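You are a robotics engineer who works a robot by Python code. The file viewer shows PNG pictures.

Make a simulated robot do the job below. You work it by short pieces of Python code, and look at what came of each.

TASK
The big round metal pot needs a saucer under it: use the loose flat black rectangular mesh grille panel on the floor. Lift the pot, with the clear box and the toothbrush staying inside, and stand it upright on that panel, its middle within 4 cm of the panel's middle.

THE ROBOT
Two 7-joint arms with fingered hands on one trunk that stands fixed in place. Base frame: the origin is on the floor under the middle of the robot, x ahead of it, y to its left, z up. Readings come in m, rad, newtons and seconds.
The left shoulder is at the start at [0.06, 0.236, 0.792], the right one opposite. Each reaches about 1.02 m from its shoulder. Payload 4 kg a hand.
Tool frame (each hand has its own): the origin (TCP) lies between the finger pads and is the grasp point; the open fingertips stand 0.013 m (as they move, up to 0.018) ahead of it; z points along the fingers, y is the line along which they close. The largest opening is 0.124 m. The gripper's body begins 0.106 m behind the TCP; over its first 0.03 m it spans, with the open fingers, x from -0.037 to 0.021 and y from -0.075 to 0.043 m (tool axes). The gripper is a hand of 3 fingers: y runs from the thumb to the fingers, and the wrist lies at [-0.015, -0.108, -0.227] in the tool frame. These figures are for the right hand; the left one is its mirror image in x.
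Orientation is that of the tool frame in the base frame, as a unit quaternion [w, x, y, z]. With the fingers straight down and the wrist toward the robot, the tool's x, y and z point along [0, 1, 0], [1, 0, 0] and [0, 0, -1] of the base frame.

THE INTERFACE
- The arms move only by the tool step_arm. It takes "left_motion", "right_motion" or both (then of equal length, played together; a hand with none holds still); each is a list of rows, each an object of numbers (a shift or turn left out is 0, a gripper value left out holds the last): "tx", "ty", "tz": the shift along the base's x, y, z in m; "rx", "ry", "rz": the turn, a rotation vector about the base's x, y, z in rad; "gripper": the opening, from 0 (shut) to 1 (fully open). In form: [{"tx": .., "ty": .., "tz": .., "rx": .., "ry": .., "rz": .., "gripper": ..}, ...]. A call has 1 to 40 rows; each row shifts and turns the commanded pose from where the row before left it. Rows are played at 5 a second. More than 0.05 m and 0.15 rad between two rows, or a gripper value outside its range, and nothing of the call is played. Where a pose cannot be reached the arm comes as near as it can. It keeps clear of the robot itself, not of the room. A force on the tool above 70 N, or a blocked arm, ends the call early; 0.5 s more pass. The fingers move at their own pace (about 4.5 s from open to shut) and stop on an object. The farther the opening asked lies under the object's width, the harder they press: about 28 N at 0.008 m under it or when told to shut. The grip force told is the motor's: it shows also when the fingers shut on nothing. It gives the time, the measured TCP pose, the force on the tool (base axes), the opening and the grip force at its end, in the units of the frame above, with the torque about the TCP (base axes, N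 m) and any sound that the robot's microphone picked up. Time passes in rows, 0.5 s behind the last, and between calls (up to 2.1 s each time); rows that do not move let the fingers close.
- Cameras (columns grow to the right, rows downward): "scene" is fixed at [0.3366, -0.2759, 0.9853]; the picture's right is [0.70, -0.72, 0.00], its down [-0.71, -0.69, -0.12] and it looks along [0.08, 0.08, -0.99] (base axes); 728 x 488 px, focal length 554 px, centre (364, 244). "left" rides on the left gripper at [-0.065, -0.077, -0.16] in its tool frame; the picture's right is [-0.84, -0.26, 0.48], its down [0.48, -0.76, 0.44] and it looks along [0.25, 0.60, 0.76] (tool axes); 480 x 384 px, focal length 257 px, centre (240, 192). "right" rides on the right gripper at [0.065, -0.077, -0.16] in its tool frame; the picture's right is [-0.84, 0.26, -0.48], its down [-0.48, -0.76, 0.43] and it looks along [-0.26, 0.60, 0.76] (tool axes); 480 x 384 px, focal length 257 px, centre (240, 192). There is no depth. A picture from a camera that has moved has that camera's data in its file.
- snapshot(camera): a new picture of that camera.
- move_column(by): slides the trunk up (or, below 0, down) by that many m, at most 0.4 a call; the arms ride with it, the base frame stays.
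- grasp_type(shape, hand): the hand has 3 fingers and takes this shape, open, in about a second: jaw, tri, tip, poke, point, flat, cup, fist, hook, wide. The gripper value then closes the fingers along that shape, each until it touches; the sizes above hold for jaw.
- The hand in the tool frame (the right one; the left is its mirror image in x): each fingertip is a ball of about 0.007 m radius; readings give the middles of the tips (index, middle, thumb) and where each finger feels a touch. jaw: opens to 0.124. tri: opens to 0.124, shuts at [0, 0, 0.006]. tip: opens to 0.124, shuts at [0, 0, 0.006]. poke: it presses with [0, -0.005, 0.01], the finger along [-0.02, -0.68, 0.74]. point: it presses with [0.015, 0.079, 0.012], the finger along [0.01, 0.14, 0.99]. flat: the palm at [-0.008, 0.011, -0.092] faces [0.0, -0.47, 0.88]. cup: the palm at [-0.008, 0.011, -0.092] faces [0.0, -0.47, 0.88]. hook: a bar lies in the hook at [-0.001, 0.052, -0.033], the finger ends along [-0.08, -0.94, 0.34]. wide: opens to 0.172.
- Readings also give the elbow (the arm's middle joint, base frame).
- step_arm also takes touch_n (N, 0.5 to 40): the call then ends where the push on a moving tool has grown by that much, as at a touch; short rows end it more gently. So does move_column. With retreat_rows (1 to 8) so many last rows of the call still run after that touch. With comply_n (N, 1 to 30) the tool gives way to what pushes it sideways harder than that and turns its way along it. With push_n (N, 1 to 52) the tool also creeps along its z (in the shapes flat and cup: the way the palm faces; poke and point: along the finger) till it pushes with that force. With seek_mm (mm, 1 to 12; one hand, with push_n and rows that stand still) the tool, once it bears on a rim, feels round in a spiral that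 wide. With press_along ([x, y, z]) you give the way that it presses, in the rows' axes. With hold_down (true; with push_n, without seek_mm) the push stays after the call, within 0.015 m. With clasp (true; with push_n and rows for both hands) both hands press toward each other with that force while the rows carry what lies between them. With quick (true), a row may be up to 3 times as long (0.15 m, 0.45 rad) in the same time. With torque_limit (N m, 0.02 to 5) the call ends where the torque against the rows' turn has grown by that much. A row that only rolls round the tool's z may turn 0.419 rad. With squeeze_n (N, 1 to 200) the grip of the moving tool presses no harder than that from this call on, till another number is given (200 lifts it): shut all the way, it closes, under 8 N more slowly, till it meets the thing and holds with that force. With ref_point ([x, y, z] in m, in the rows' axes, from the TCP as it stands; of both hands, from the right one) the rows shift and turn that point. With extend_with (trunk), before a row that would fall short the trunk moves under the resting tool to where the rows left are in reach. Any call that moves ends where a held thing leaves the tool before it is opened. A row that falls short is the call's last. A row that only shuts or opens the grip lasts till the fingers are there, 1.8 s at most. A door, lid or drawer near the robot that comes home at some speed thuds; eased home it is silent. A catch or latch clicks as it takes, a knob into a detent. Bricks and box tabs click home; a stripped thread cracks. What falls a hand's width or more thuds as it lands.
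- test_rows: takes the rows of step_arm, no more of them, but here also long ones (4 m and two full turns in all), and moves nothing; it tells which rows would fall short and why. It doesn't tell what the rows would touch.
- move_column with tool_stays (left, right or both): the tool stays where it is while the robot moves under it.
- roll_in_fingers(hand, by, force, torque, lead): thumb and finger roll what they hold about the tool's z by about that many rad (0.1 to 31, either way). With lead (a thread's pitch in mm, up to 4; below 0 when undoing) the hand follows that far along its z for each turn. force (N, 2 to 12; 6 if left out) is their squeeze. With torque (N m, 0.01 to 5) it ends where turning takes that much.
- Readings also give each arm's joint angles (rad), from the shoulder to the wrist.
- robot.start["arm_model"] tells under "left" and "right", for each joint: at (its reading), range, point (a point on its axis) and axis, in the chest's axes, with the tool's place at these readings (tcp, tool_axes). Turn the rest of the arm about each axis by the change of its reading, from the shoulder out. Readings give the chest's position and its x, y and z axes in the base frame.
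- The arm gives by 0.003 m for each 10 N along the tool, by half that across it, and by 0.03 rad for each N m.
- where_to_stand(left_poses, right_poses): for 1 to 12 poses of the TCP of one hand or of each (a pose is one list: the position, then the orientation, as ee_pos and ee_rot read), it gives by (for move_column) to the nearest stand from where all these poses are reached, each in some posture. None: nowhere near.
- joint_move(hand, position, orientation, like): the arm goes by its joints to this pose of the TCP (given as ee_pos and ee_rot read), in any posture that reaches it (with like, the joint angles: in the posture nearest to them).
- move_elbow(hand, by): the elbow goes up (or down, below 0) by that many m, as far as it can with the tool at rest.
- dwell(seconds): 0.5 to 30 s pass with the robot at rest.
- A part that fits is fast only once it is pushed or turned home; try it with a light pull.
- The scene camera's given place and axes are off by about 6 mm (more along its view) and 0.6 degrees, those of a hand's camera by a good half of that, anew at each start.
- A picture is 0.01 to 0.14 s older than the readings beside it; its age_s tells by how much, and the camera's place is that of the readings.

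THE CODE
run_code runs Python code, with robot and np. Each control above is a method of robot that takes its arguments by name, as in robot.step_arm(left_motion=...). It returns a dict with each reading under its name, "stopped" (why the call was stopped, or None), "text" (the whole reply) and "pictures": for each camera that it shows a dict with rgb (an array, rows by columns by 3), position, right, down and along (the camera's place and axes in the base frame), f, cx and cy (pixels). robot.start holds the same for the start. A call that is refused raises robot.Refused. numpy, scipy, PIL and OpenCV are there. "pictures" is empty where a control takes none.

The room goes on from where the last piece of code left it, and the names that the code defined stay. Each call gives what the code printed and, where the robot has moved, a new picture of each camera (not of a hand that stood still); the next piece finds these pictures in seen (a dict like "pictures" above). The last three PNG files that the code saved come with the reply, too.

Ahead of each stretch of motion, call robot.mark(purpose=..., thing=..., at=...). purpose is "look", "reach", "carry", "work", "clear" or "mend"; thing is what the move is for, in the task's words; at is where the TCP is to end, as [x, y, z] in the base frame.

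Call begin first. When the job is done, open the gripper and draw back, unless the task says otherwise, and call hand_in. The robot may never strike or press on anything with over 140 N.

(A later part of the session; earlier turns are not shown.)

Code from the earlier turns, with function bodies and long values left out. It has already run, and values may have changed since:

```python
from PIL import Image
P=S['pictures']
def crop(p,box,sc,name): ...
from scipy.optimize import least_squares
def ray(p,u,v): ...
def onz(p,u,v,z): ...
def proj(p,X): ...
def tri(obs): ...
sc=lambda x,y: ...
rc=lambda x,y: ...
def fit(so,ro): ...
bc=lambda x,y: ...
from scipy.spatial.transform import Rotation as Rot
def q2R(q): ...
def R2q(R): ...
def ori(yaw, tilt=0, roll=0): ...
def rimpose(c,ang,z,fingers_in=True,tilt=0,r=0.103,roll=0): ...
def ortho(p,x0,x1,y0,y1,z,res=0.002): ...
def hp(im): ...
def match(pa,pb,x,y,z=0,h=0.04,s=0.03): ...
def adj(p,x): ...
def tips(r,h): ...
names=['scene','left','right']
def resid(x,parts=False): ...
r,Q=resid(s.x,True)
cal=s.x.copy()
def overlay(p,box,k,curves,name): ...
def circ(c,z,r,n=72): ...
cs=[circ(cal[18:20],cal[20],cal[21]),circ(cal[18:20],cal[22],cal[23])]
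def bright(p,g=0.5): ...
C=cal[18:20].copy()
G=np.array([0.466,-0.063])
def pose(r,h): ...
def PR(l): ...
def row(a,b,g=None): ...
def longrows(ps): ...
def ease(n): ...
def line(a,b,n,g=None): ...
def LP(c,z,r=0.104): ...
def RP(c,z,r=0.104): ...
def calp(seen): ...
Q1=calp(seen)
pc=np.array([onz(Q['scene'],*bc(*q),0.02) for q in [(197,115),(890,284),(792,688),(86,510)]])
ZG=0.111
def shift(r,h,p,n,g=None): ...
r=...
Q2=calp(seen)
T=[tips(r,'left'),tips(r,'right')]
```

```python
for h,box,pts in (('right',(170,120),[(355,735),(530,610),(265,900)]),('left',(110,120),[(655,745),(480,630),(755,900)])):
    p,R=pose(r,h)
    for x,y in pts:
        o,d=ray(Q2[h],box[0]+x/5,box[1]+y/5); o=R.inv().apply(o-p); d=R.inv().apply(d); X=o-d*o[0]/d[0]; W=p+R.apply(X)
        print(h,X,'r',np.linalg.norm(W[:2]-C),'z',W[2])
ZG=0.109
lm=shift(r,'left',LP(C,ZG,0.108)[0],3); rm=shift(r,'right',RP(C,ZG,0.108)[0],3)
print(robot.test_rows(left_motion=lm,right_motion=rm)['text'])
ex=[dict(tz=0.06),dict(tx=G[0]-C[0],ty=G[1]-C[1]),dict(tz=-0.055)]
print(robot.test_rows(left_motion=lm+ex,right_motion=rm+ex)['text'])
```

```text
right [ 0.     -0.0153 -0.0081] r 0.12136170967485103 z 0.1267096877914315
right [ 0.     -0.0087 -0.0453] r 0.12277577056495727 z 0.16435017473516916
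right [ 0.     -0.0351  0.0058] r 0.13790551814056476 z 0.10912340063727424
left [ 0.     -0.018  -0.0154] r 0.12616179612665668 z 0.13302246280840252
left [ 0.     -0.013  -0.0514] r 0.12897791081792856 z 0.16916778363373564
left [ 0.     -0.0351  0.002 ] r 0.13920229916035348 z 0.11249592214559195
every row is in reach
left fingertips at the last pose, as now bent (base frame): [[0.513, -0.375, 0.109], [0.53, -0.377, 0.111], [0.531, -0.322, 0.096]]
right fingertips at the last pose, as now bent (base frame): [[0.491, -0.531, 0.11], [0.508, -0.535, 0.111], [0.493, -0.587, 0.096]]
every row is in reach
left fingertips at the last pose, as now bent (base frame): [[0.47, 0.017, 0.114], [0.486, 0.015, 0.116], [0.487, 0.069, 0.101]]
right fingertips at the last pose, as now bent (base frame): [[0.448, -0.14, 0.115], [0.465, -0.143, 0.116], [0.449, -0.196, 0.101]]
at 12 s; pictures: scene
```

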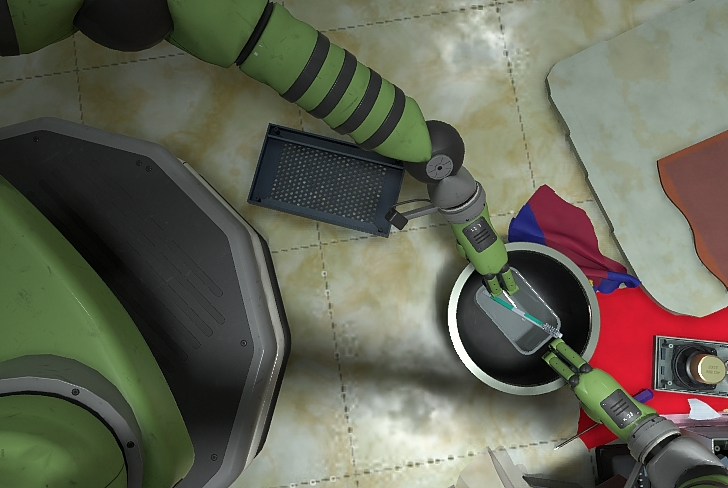

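```python
ZG=0.111
robot.mark(purpose='reach',thing='big round metal pot',at=[float(v) for v in RP(C,ZG,0.112)[0]])
lm=shift(r,'left',LP(C,ZG,0.112)[0],3)+[{'gripper':0}]; rm=shift(r,'right',RP(C,ZG,0.112)[0],3)+[{'gripper':0}]
r=robot.step_arm(left_motion=lm,right_motion=rm); print(r['text'])
```

```text
clock: 14.9
left_ee_pos: [0.5255, -0.3454, 0.1109]
left_ee_rot: [0.116, 0.99, -0.073, 0.034]
left_wrist_force: [0.4, 3.2, -0.2]
left_ft_torque: [-0.67, 0.06, -0.02]
left_gripper_width: 0.0213
left_grasp_force: 27.9
left_shape: jaw
left_fingertips: [[-0.008, 0.0146, 0.0041], [0.0094, 0.0156, 0.0045], [-0.0006, -0.0168, 0.0092]]
left_touch: [[-0.0088, 0.0111, 0.0035], [0.0097, 0.012, 0.0037], [-0.0022, -0.0034, -0.018]]
left_joint angles: [-0.145, 2.066, 0.826, 0.778, -0.574, 0.391, -1.433]
left_elbow: [0.3899, 0.0883, 0.506]
right_ee_pos: [0.4947, -0.5641, 0.1109]
right_ee_rot: [0.051, 0.063, 0.99, 0.112]
right_wrist_force: [-1.2, -3.7, -1.3]
right_ft_torque: [0.7, -0.11, 0.11]
right_gripper_width: 0.023
right_grasp_force: 27.9
right_shape: jaw
right_fingertips: [[0.006, 0.0159, 0.0056], [-0.0074, 0.0161, 0.0045], [-0.0008, -0.0139, 0.0078]]
right_touch: [[0.0068, 0.0116, 0.0041], [-0.0092, 0.0119, 0.0048], [0.0022, -0.0027, -0.0185]]
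right_joint angles: [0.873, 1.41, -0.199, 0.862, -2.485, -1.299, 0.375]
right_elbow: [0.3095, -0.5335, 0.5963]
left joints allow a turn about the tool's z of: [0.175, -2.269]
right joints allow a turn about the tool's z of: [3.142, -3.491]
trunk travel left (down, up): [-0.04, 0.55]
chest position: [0.001, -0.001, 0.6782]
chest axes: [[1.0, 0.0, -0.0025], [0.0, 1.0, 0.0022], [0.0025, -0.0022, 1.0]]
at 15 s; pictures: scene, right, left
```

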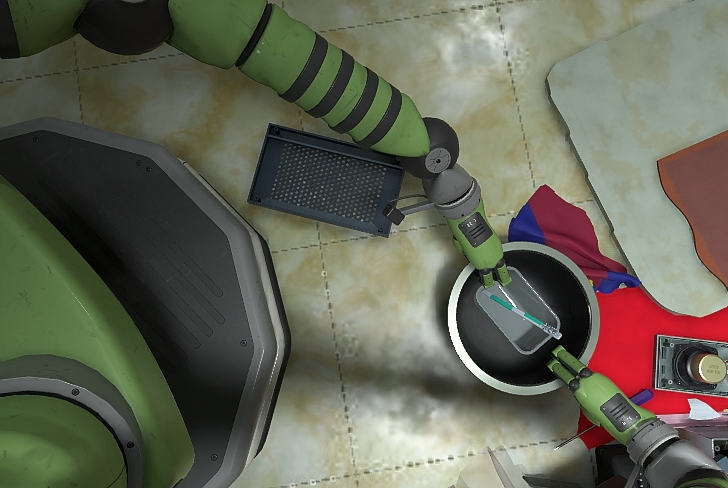

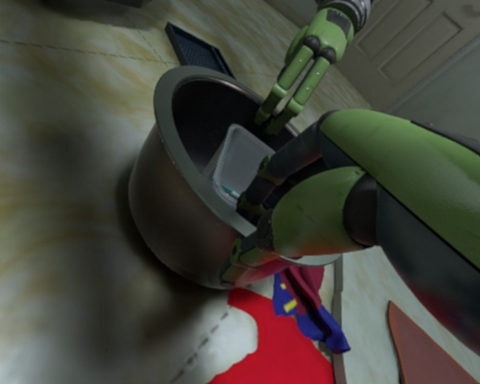

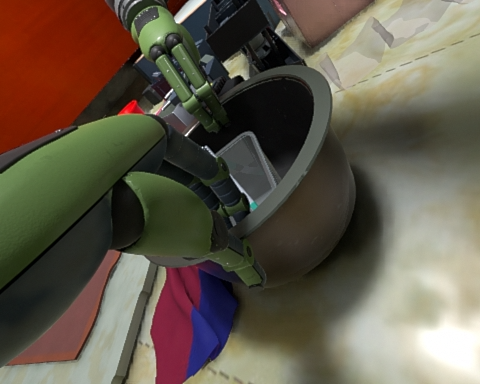

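```python
r3=r; Q3=calp(seen)
def tr(d,n,g=None):
    I=Rot.identity(); return line((np.zeros(3),I),(np.array(d,float),I),n,g)
robot.mark(purpose='carry',thing='big round metal pot',at=[float(v) for v in RP(G,ZG+0.015,0.112)[0]])
m=tr([0,0,0.06],8)
r=robot.step_arm(left_motion=m,right_motion=m); print(r['text'])
```

```text
clock: 17.2
left_ee_pos: [0.5252, -0.3458, 0.1716]
left_ee_rot: [0.122, 0.989, -0.073, 0.035]
left_wrist_force: [0.1, 0.8, -2.7]
left_ft_torque: [-0.91, 0.04, -0.07]
left_gripper_width: 0.0164
left_grasp_force: 27.4
left_shape: jaw
left_fingertips: [[-0.0086, 0.0148, 0.004], [0.0101, 0.0155, 0.005], [0.0001, -0.0106, 0.0089]]
left_touch: [[-0.0083, 0.0105, 0.0034], [0.0114, 0.0112, 0.0044], [-0.0022, 0.0005, -0.0306]]
left_joint angles: [-0.136, 1.901, 0.744, 0.997, -0.565, 0.314, -1.295]
left_elbow: [0.4183, 0.1096, 0.5576]
right_ee_pos: [0.4941, -0.5647, 0.1712]
right_ee_rot: [0.051, 0.063, 0.99, 0.115]
right_wrist_force: [-0.1, -1.4, -3.3]
right_ft_torque: [0.88, -0.14, 0.06]
right_gripper_width: 0.0197
right_grasp_force: 28.0
right_shape: jaw
right_fingertips: [[0.0083, 0.0139, 0.004], [-0.0074, 0.0161, 0.0045], [0.0002, -0.012, 0.0092]]
right_touch: [[0.0093, 0.0095, 0.003], [-0.0086, 0.0121, 0.0048], [0.0026, -0.001, -0.0261]]
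right_joint angles: [0.834, 1.248, -0.215, 1.056, -2.47, -1.285, 0.354]
right_elbow: [0.3114, -0.5421, 0.6622]
left joints allow a turn about the tool's z of: [0.524, -2.618]
right joints allow a turn about the tool's z of: [3.142, -3.665]
trunk travel left (down, up): [-0.04, 0.55]
chest position: [0.001, -0.001, 0.6782]
chest axes: [[1.0, 0.0, -0.0026], [0.0, 1.0, 0.0022], [0.0026, -0.0022, 1.0]]
at 17 s; pictures: scene, right, left
```

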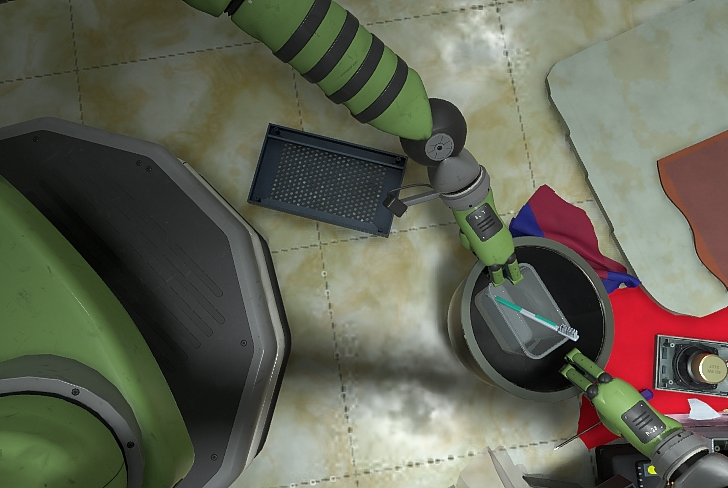

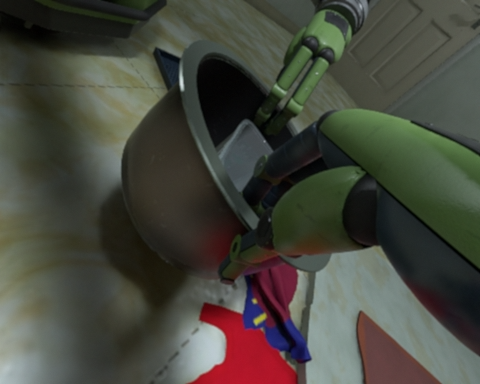

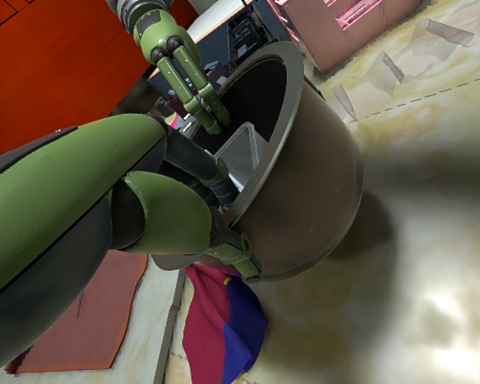

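```python
r4=r; Q4=calp(seen)
crop(bright(Q4['right'],.6),(100,20,350,300),4,'a.png');crop(bright(Q4['left'],.6),(130,20,380,300),4,'b.png');crop(bright(Q4['scene'],.7),(420,200,660,420),4,'c.png')
```

```text
at 17 s; pictures: a.png, b.png, c.png
```

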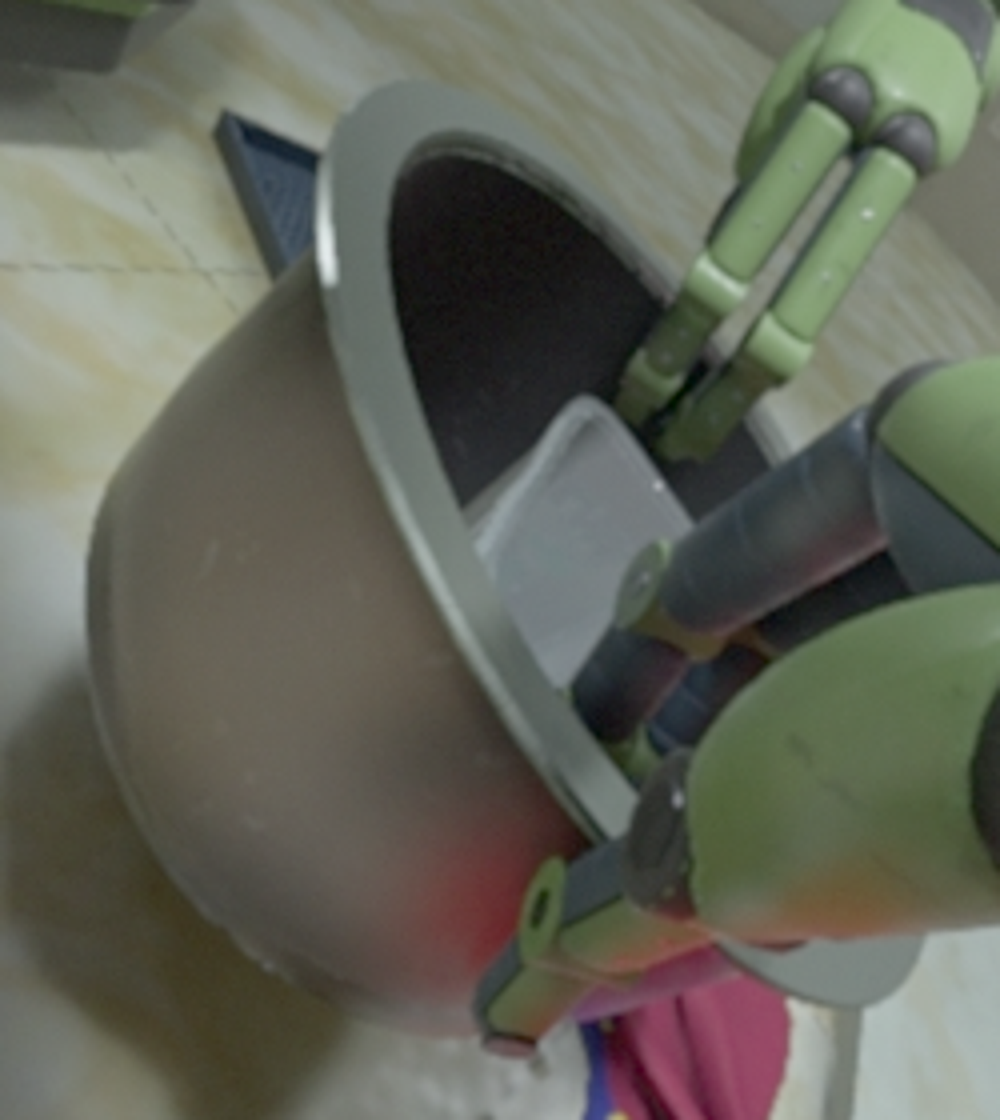

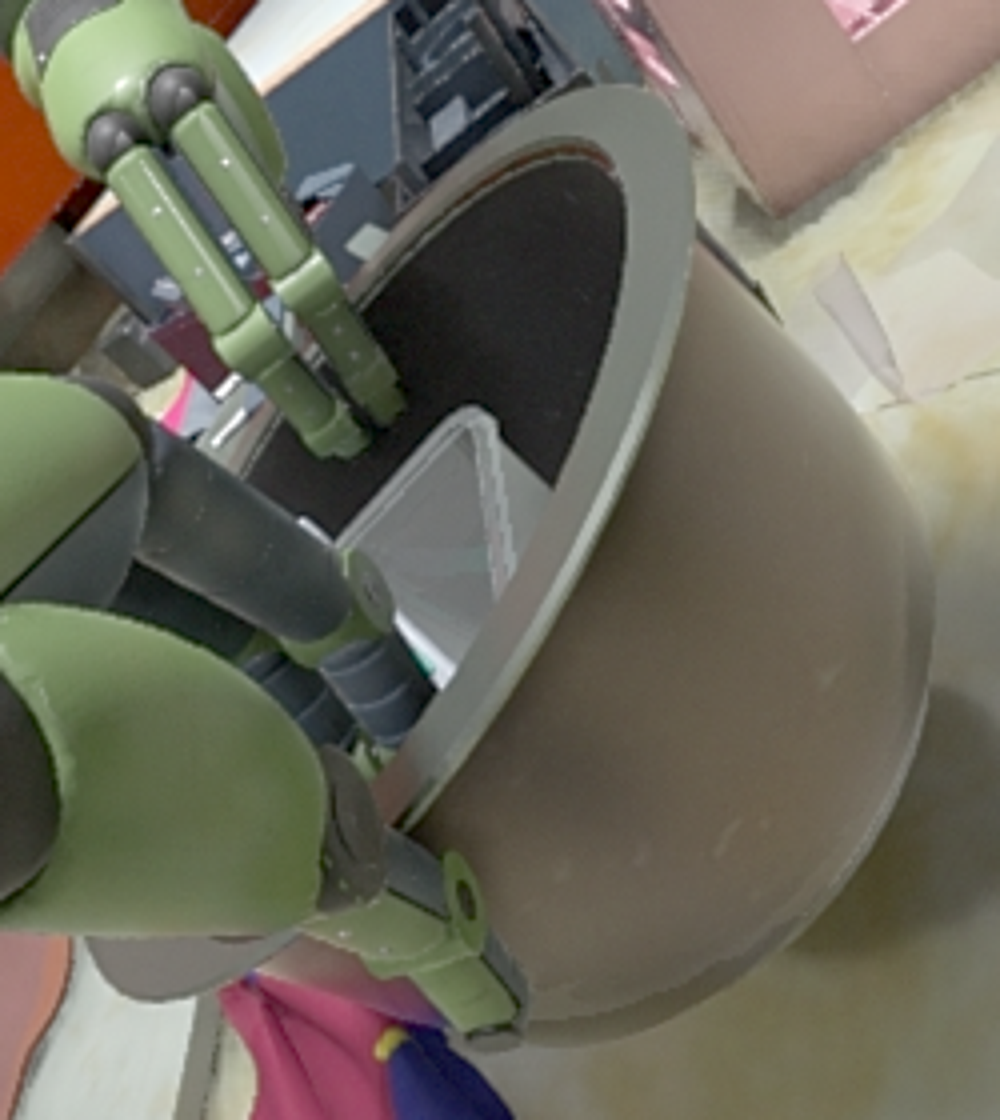

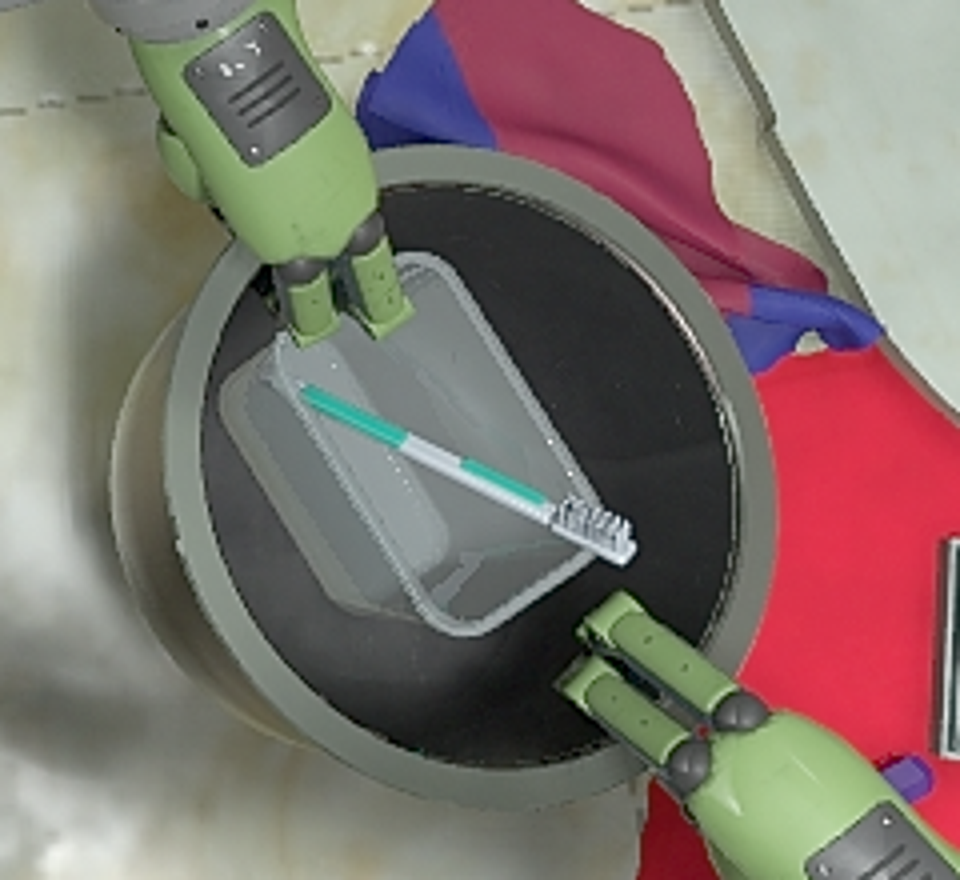

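```python
RO=0.1165
def potpts(x,r=RO,h=0,n=72):
    R=Rot.from_rotvec([x[3],x[4],0]); return x[:3]+R.apply(circ([0,0],h,r,n))
def fitpot(Qc,obs,x0):
    def res(x):
        out=[]
        for n,pts in obs.items():
            uv=proj(Qc[n],potpts(x,n=360))
            for q in pts:
                d=np.linalg.norm(uv-q,axis=1); i=d.argmin(); t=uv[(i+1)%360]-uv[i-1]; t/=np.linalg.norm(t); e=q-uv[i]; out.append(t[0]*e[1]-t[1]*e[0])
        return np.array(out)
    s=least_squares(res,x0,x_scale=[.01,.01,.01,.1,.1],loss='soft_l1'); print('pot',s.x[:3],'tilt deg',np.degrees(s.x[3:]),np.round(s.fun,1)); return s.x
def cv(o,k,pts): return np.array(o)+np.array(pts)/k
obs={'right':cv((100,20),4,[(410,80),(335,135),(316,220),(350,400),(440,620),(590,830),(520,135),(620,240),(850,1006),(915,960)]),
     'left':cv((130,20),4,[(620,85),(685,130),(694,220),(660,390),(570,590),(420,815),(500,130),(400,220),(160,1000),(92,950)]),
     'scene':cv((420,200),4,[(440,143),(600,187),(720,300),(778,510),(745,670),(520,809),(330,755),(200,600),(164,440),(200,295)])}
x4=fitpot(Q4,obs,[.515,-.455,.2,0,.3])
cs4=[potpts(x4),potpts(x4,.07,-.131),potpts(x4,.095,-.11)]
overlay(bright(Q4['right'],.6),(100,20,350,300),4,cs4,'a.png');overlay(bright(Q4['left'],.6),(130,20,380,300),4,cs4,'b.png');overlay(bright(Q4['scene'],.7),(420,200,660,420),4,cs4,'c.png')
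for h in ('left','right'):
    p,R=pose(r,h); print(h,p+R.apply(r[h+'_touch']))
print([c[:,2].min() for c in cs4])
```

```text
pot [ 0.5123 -0.4565  0.1967] tilt deg [ 2.8212 13.0131] [ 2.5  0.   0.9  0.8  2.2  0.6  0.2 -2.7  0.3  0.2  1.4 -0.6 -1.6 -0.4  0.2  1.5  3.   2.7  2.3  1.1  1.8  2.1  2.1 -0.3  0.6 -0.6  0.1  0.4  0.9
  0.7]
left [[ 0.5156 -0.3556  0.1701]
 [ 0.535  -0.3592  0.171 ]
 [ 0.5214 -0.3384  0.2011]]
right [[ 0.4863 -0.5536  0.1697]
 [ 0.5045 -0.5531  0.1701]
 [ 0.4884 -0.5711  0.196 ]]
[np.float64(0.16992699401668984), np.float64(0.05314997988954098), np.float64(0.0678320374484325)]
at 17 s; pictures: a.png, b.png, c.png
```

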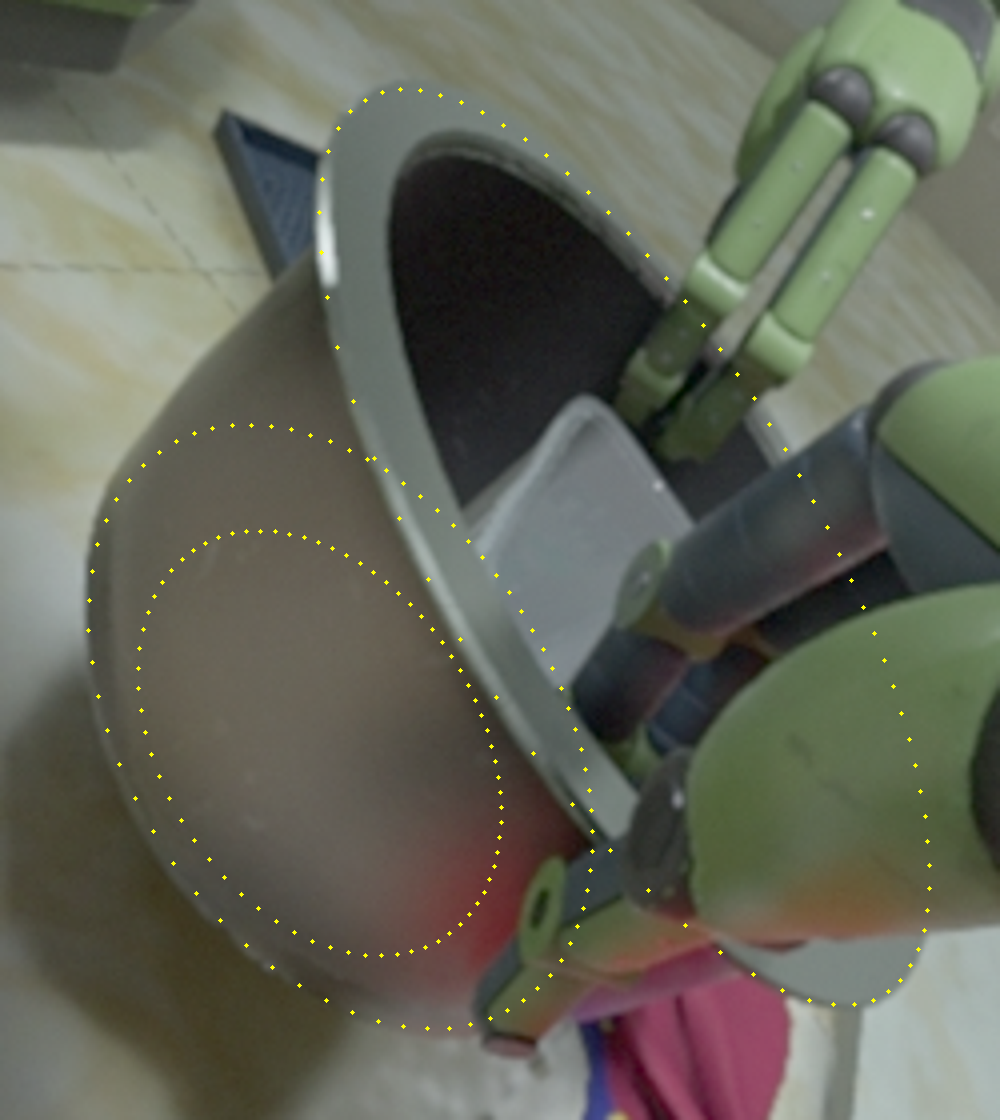

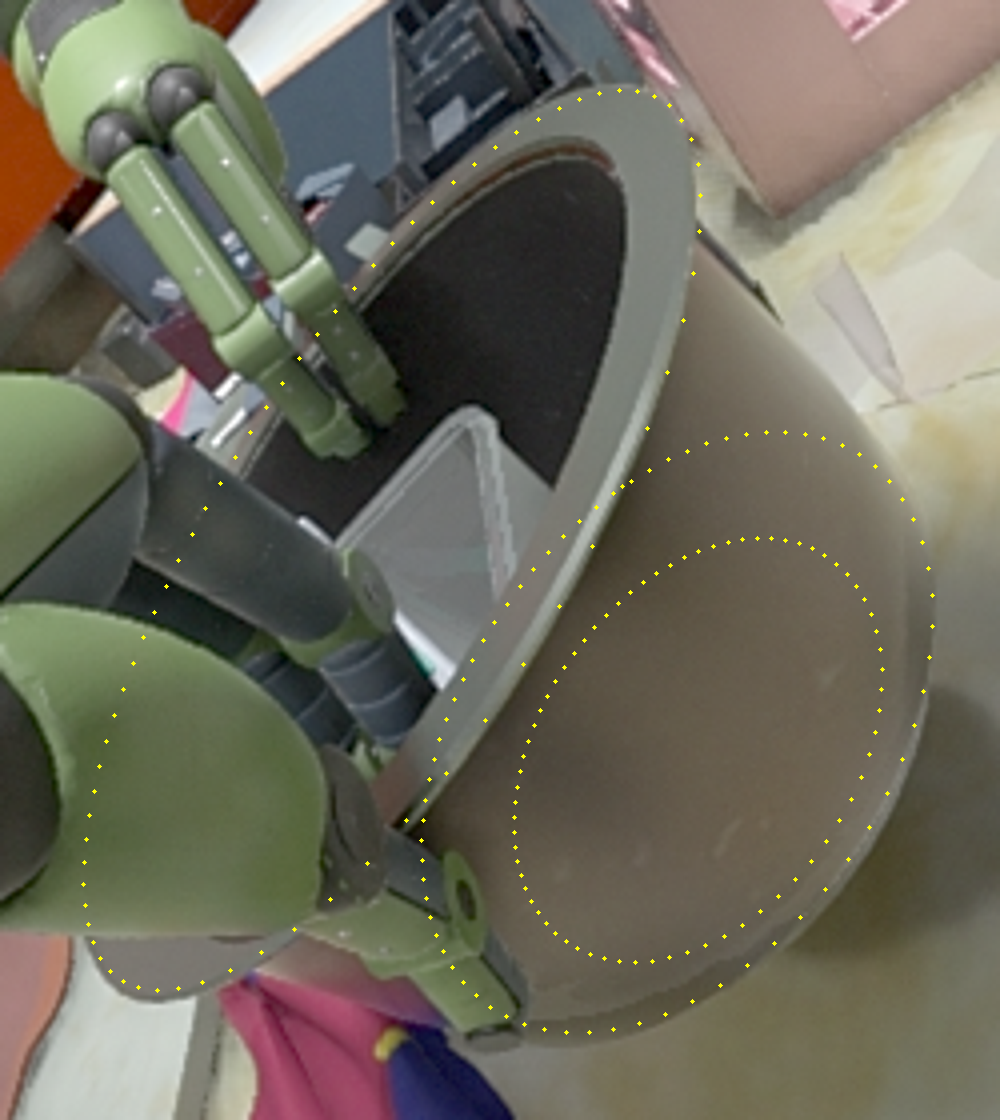

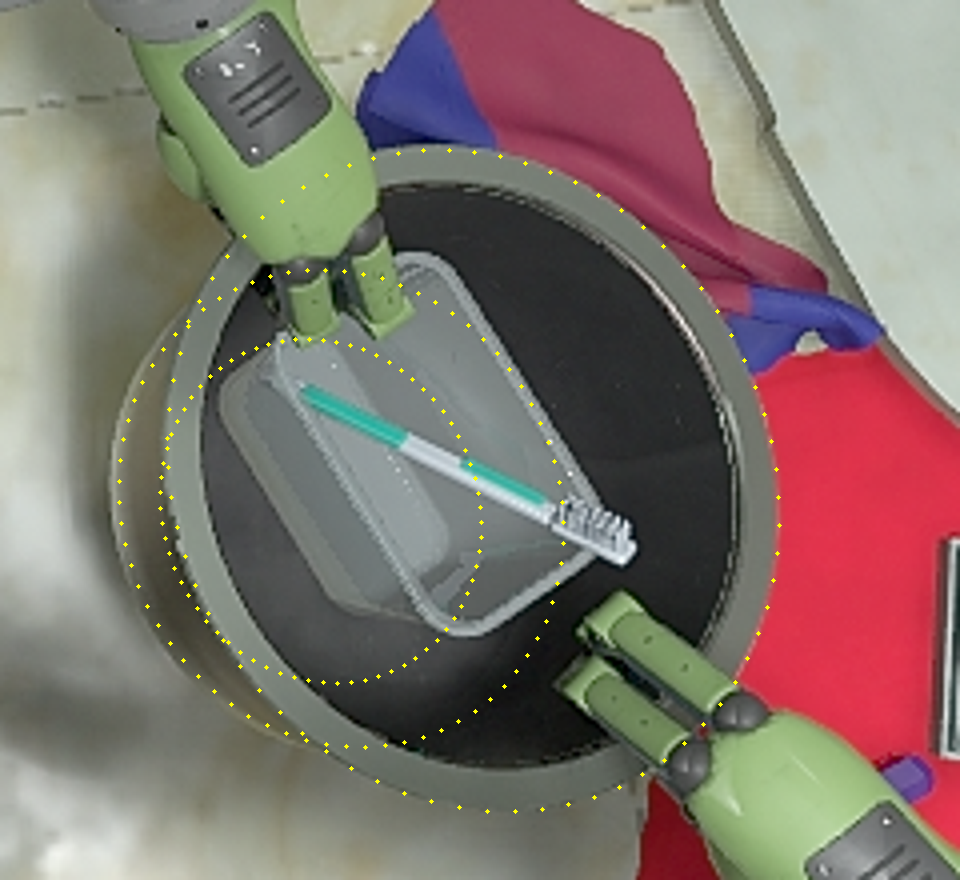

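```python
s1=robot.snapshot(camera='left'); print(s1['text'])
a=bright(Q4['left'],.6)['rgb']; b=bright(s1['pictures']['left'],.6)['rgb']
Image.fromarray(np.hstack([a,b,np.abs(a.astype(int)-b).astype(np.uint8)*2])).save('a.png')
# panel: heights of its lips
print('near-left corner',tri([(Q['scene'],*bc(86,510)),(Q1['right'],90+278/4,20+76/4),(Q4['right'],100+227/4,20+110/4)]))
print('far-left corner',tri([(Q['scene'],*bc(197,115)),(Q1['right'],90+477/4,20+165/4)]))
print('rib left end',tri([(Q['scene'],*bc(190,177)),(Q1['right'],90+450/4,20+160/4)]))
print('rib right end',tri([(Q['scene'],*bc(866,341)),(Q['left'],280+708/5,210+194/5)]))
crop(bright(P['scene'],.45),(235,110,420,250),6,'b.png');crop(bright(Q1['right'],.5),(145,30,255,130),10,'c.png')
```

```text
taken
near-left corner (array([0.339 , 0.0116, 0.0181]), [np.float64(0.002778016739237682), np.float64(0.0018576739078520759), np.float64(0.0010215476696328614)])
far-left corner (array([0.4664, 0.0873, 0.0186]), [np.float64(0.0008077732767884611), np.float64(0.0008077732767884036)])
rib left end (array([0.4489, 0.0737, 0.0153]), [np.float64(0.0008935460808450946), np.float64(0.0008935460808450483)])
rib right end (array([ 0.5751, -0.144 ,  0.0188]), [np.float64(0.00017209541910871774), np.float64(0.000172095419108853)])
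at 19 s; pictures: a.png, b.png, c.png
```

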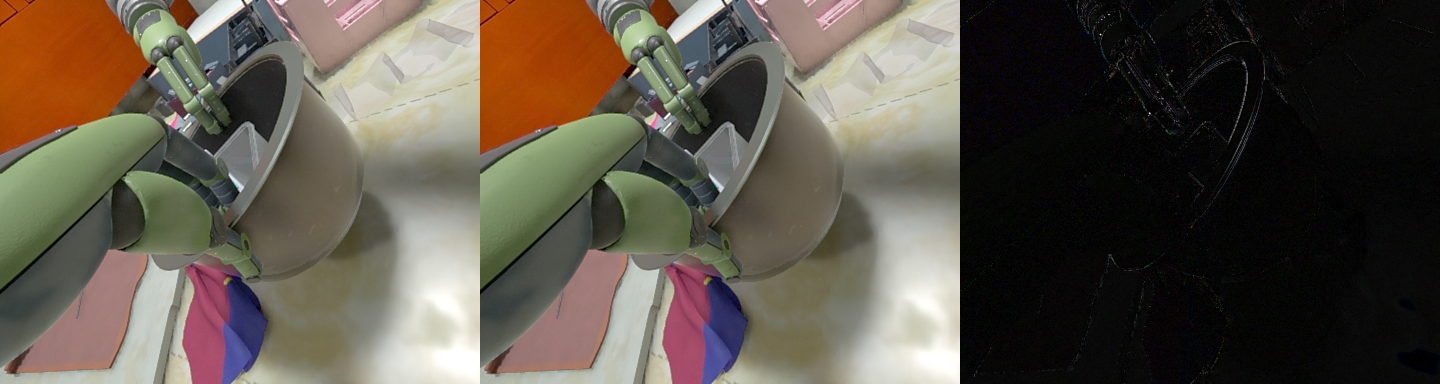

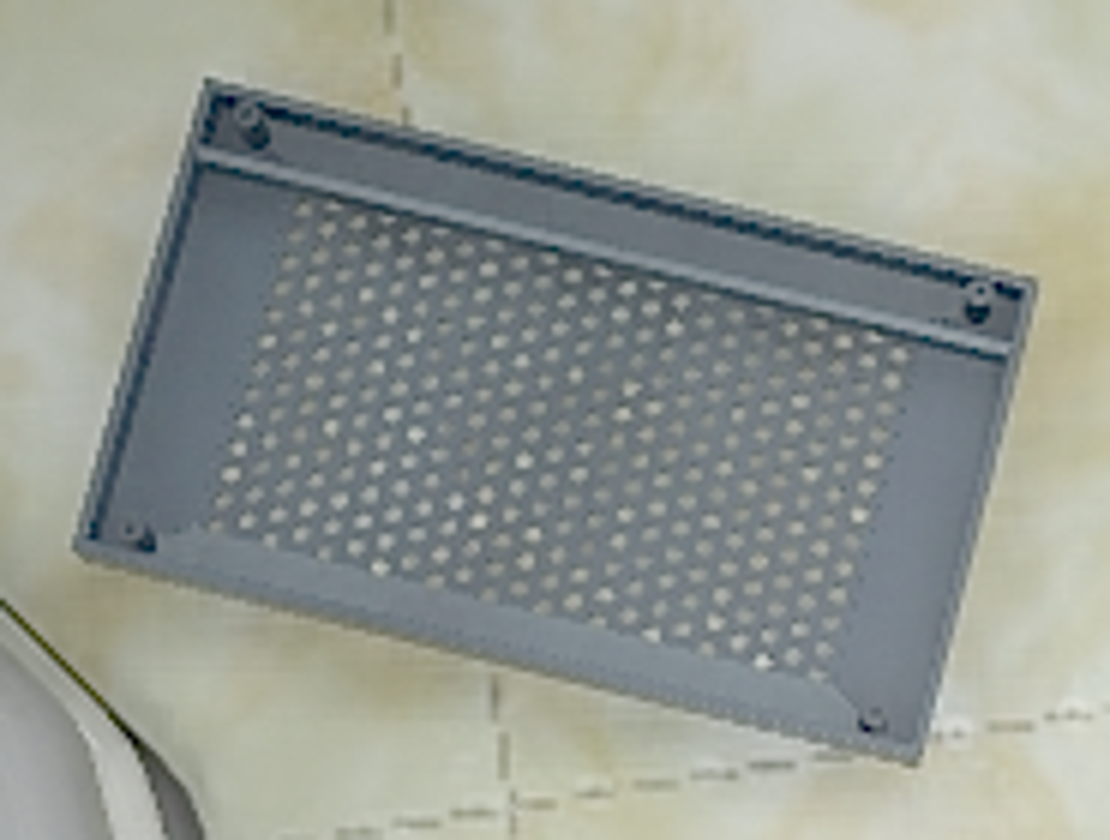

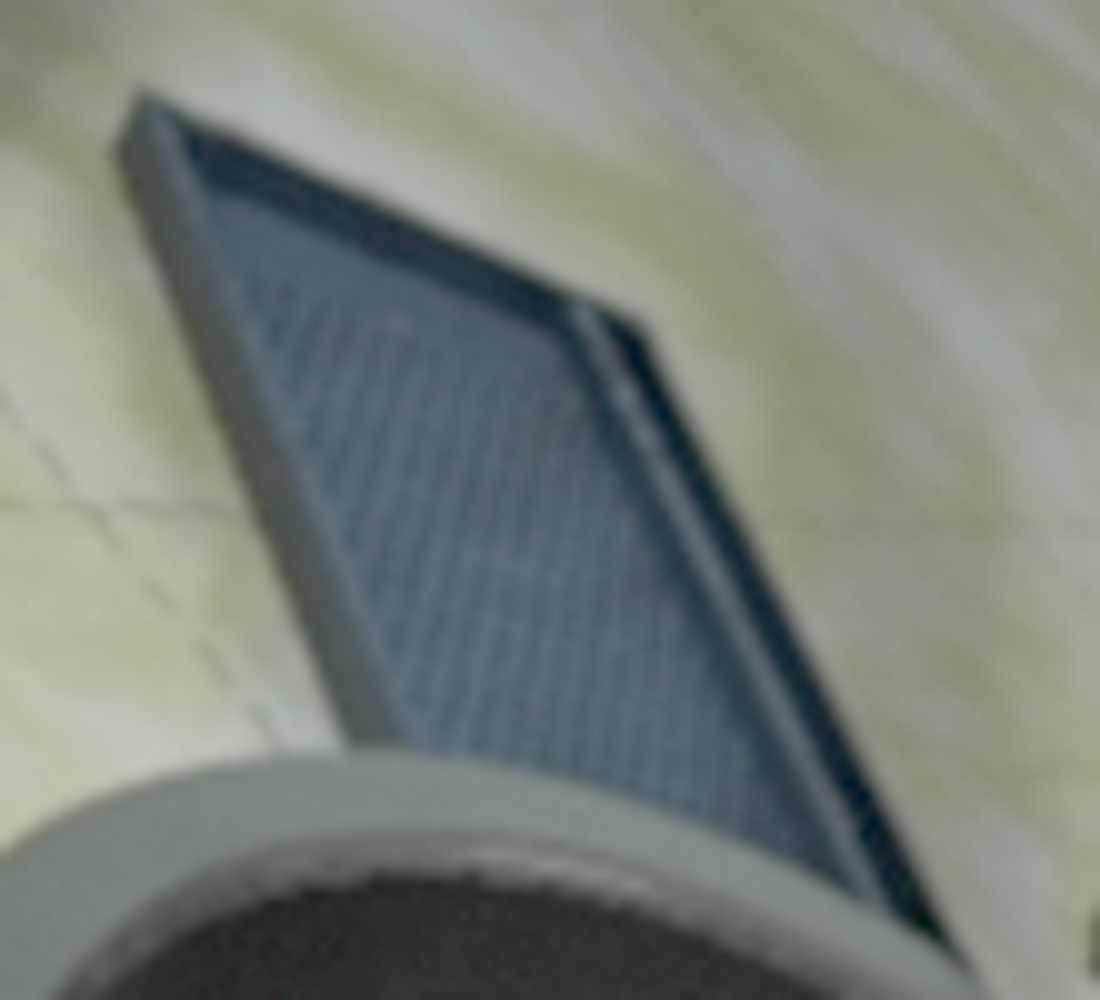

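```python
def rigid(r,c0,c1,w,n,frac=1.0):
    out={}
    for h in ('left','right'):
        p,R=pose(r,h); ps=[]
        for s in ease(n):
            u=min(1,s/frac); u=u if frac==1 else u*(2-u)
            D=Rot.from_rotvec(np.array(w)*u); ps.append((c0+(c1-c0)*s+D.apply(p-c0),D*R))
        out[h+'_motion']=longrows(ps); end=ps[-1][0]
    return out,end
GT=np.array([0.460,-0.066])
mv,end=rigid(r,x4[:3],np.r_[GT,0.18],np.radians([-2.5,-14,0]),22,0.8)
t=robot.test_rows(**{k:v+[dict(tz=-0.04)] for k,v in mv.items()}); print(t['text'])
if t['text'].startswith('every'):
    robot.mark(purpose='carry',thing='big round metal pot',at=[float(v) for v in end-[0,0,0.032]])
    r=robot.step_arm(**mv); print(r['text'])
```

```text
every row is in reach
left fingertips at the last pose, as now bent (base frame): [[0.47, 0.031, 0.11], [0.486, 0.027, 0.115], [0.484, 0.051, 0.103]]
right fingertips at the last pose, as now bent (base frame): [[0.445, -0.16, 0.111], [0.46, -0.16, 0.116], [0.451, -0.186, 0.105]]
clock: 26.2
left_ee_pos: [0.4801, 0.0438, 0.1556]
left_ee_rot: [0.135, 0.975, -0.085, 0.157]
left_wrist_force: [1.2, 4.7, -1.5]
left_ft_torque: [-0.92, 0.06, -0.3]
left_gripper_width: 0.015
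left_grasp_force: 28.2
left_shape: jaw
left_fingertips: [[-0.0077, 0.0136, 0.0053], [0.0076, 0.0155, 0.0059], [0.0001, -0.0106, 0.0089]]
left_touch: [[-0.009, 0.0095, 0.0037], [0.0091, 0.0114, 0.0052], [-0.0022, 0.0013, -0.0287]]
left_joint angles: [0.841, 1.543, 0.609, 1.887, -1.031, 0.12, -1.557]
left_elbow: [0.3436, 0.491, 0.5614]
right_ee_pos: [0.4493, -0.1748, 0.1566]
right_ee_rot: [0.172, 0.048, 0.979, 0.098]
right_wrist_force: [-1.7, -5.3, -3.1]
right_ft_torque: [0.79, -0.03, 0.48]
right_gripper_width: 0.0183
right_grasp_force: 27.9
right_shape: jaw
right_fingertips: [[0.0091, 0.0144, 0.0059], [-0.0106, 0.0169, 0.0063], [0.0002, -0.012, 0.0092]]
right_touch: [[0.0102, 0.0113, 0.0037], [-0.0109, 0.0128, 0.0051], [0.0032, -0.0007, -0.0259]]
right_joint angles: [1.229, 1.468, 0.653, 2.059, -1.958, 0.124, -0.724]
right_elbow: [0.2149, -0.5848, 0.5608]
left joints allow a turn about the tool's z of: [4.712, -6.283]
right joints allow a turn about the tool's z of: [0.873, -3.665]
trunk travel left (down, up): [-0.04, 0.55]
chest position: [0.0012, -0.001, 0.6761]
chest axes: [[1.0, 0.0, -0.002], [0.0, 1.0, 0.0004], [0.002, -0.0004, 1.0]]
at 26 s; pictures: scene, right, left
```

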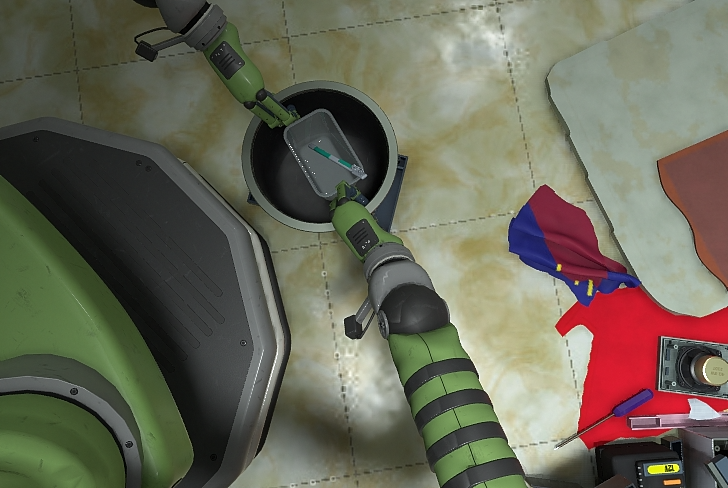

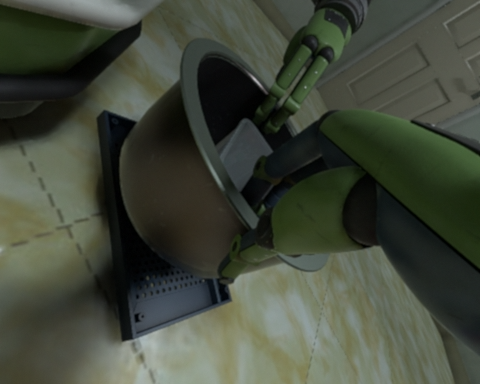

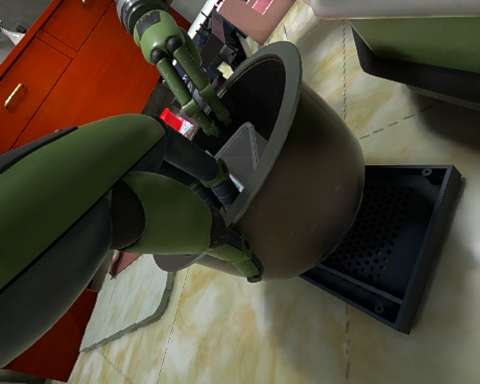

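```python
r5=r; Q5=calp(seen)
x5=np.r_[GT,0.18,0,0]
cs5=[potpts(x5),potpts(x5,.095,-.11)]
pc=np.array([onz(Q['scene'],*bc(*q),0.017) for q in [(197,115),(890,284),(792,688),(86,510)]]);print(pc,pc.mean(0))
overlay(bright(Q5['right'],.6),(80,20,350,350),4,cs5+[pc],'a.png');overlay(bright(Q5['left'],.6),(140,20,480,350),4,cs5+[pc],'b.png');overlay(bright(Q5['scene'],.7),(220,60,430,260),5,cs5+[pc],'c.png')
```

```text
[[ 0.4658  0.0879  0.017 ]
 [ 0.5966 -0.1353  0.017 ]
 [ 0.4666 -0.2124  0.017 ]
 [ 0.3362  0.0116  0.017 ]] [ 0.4663 -0.062   0.017 ]
at 26 s; pictures: a.png, b.png, c.png
```

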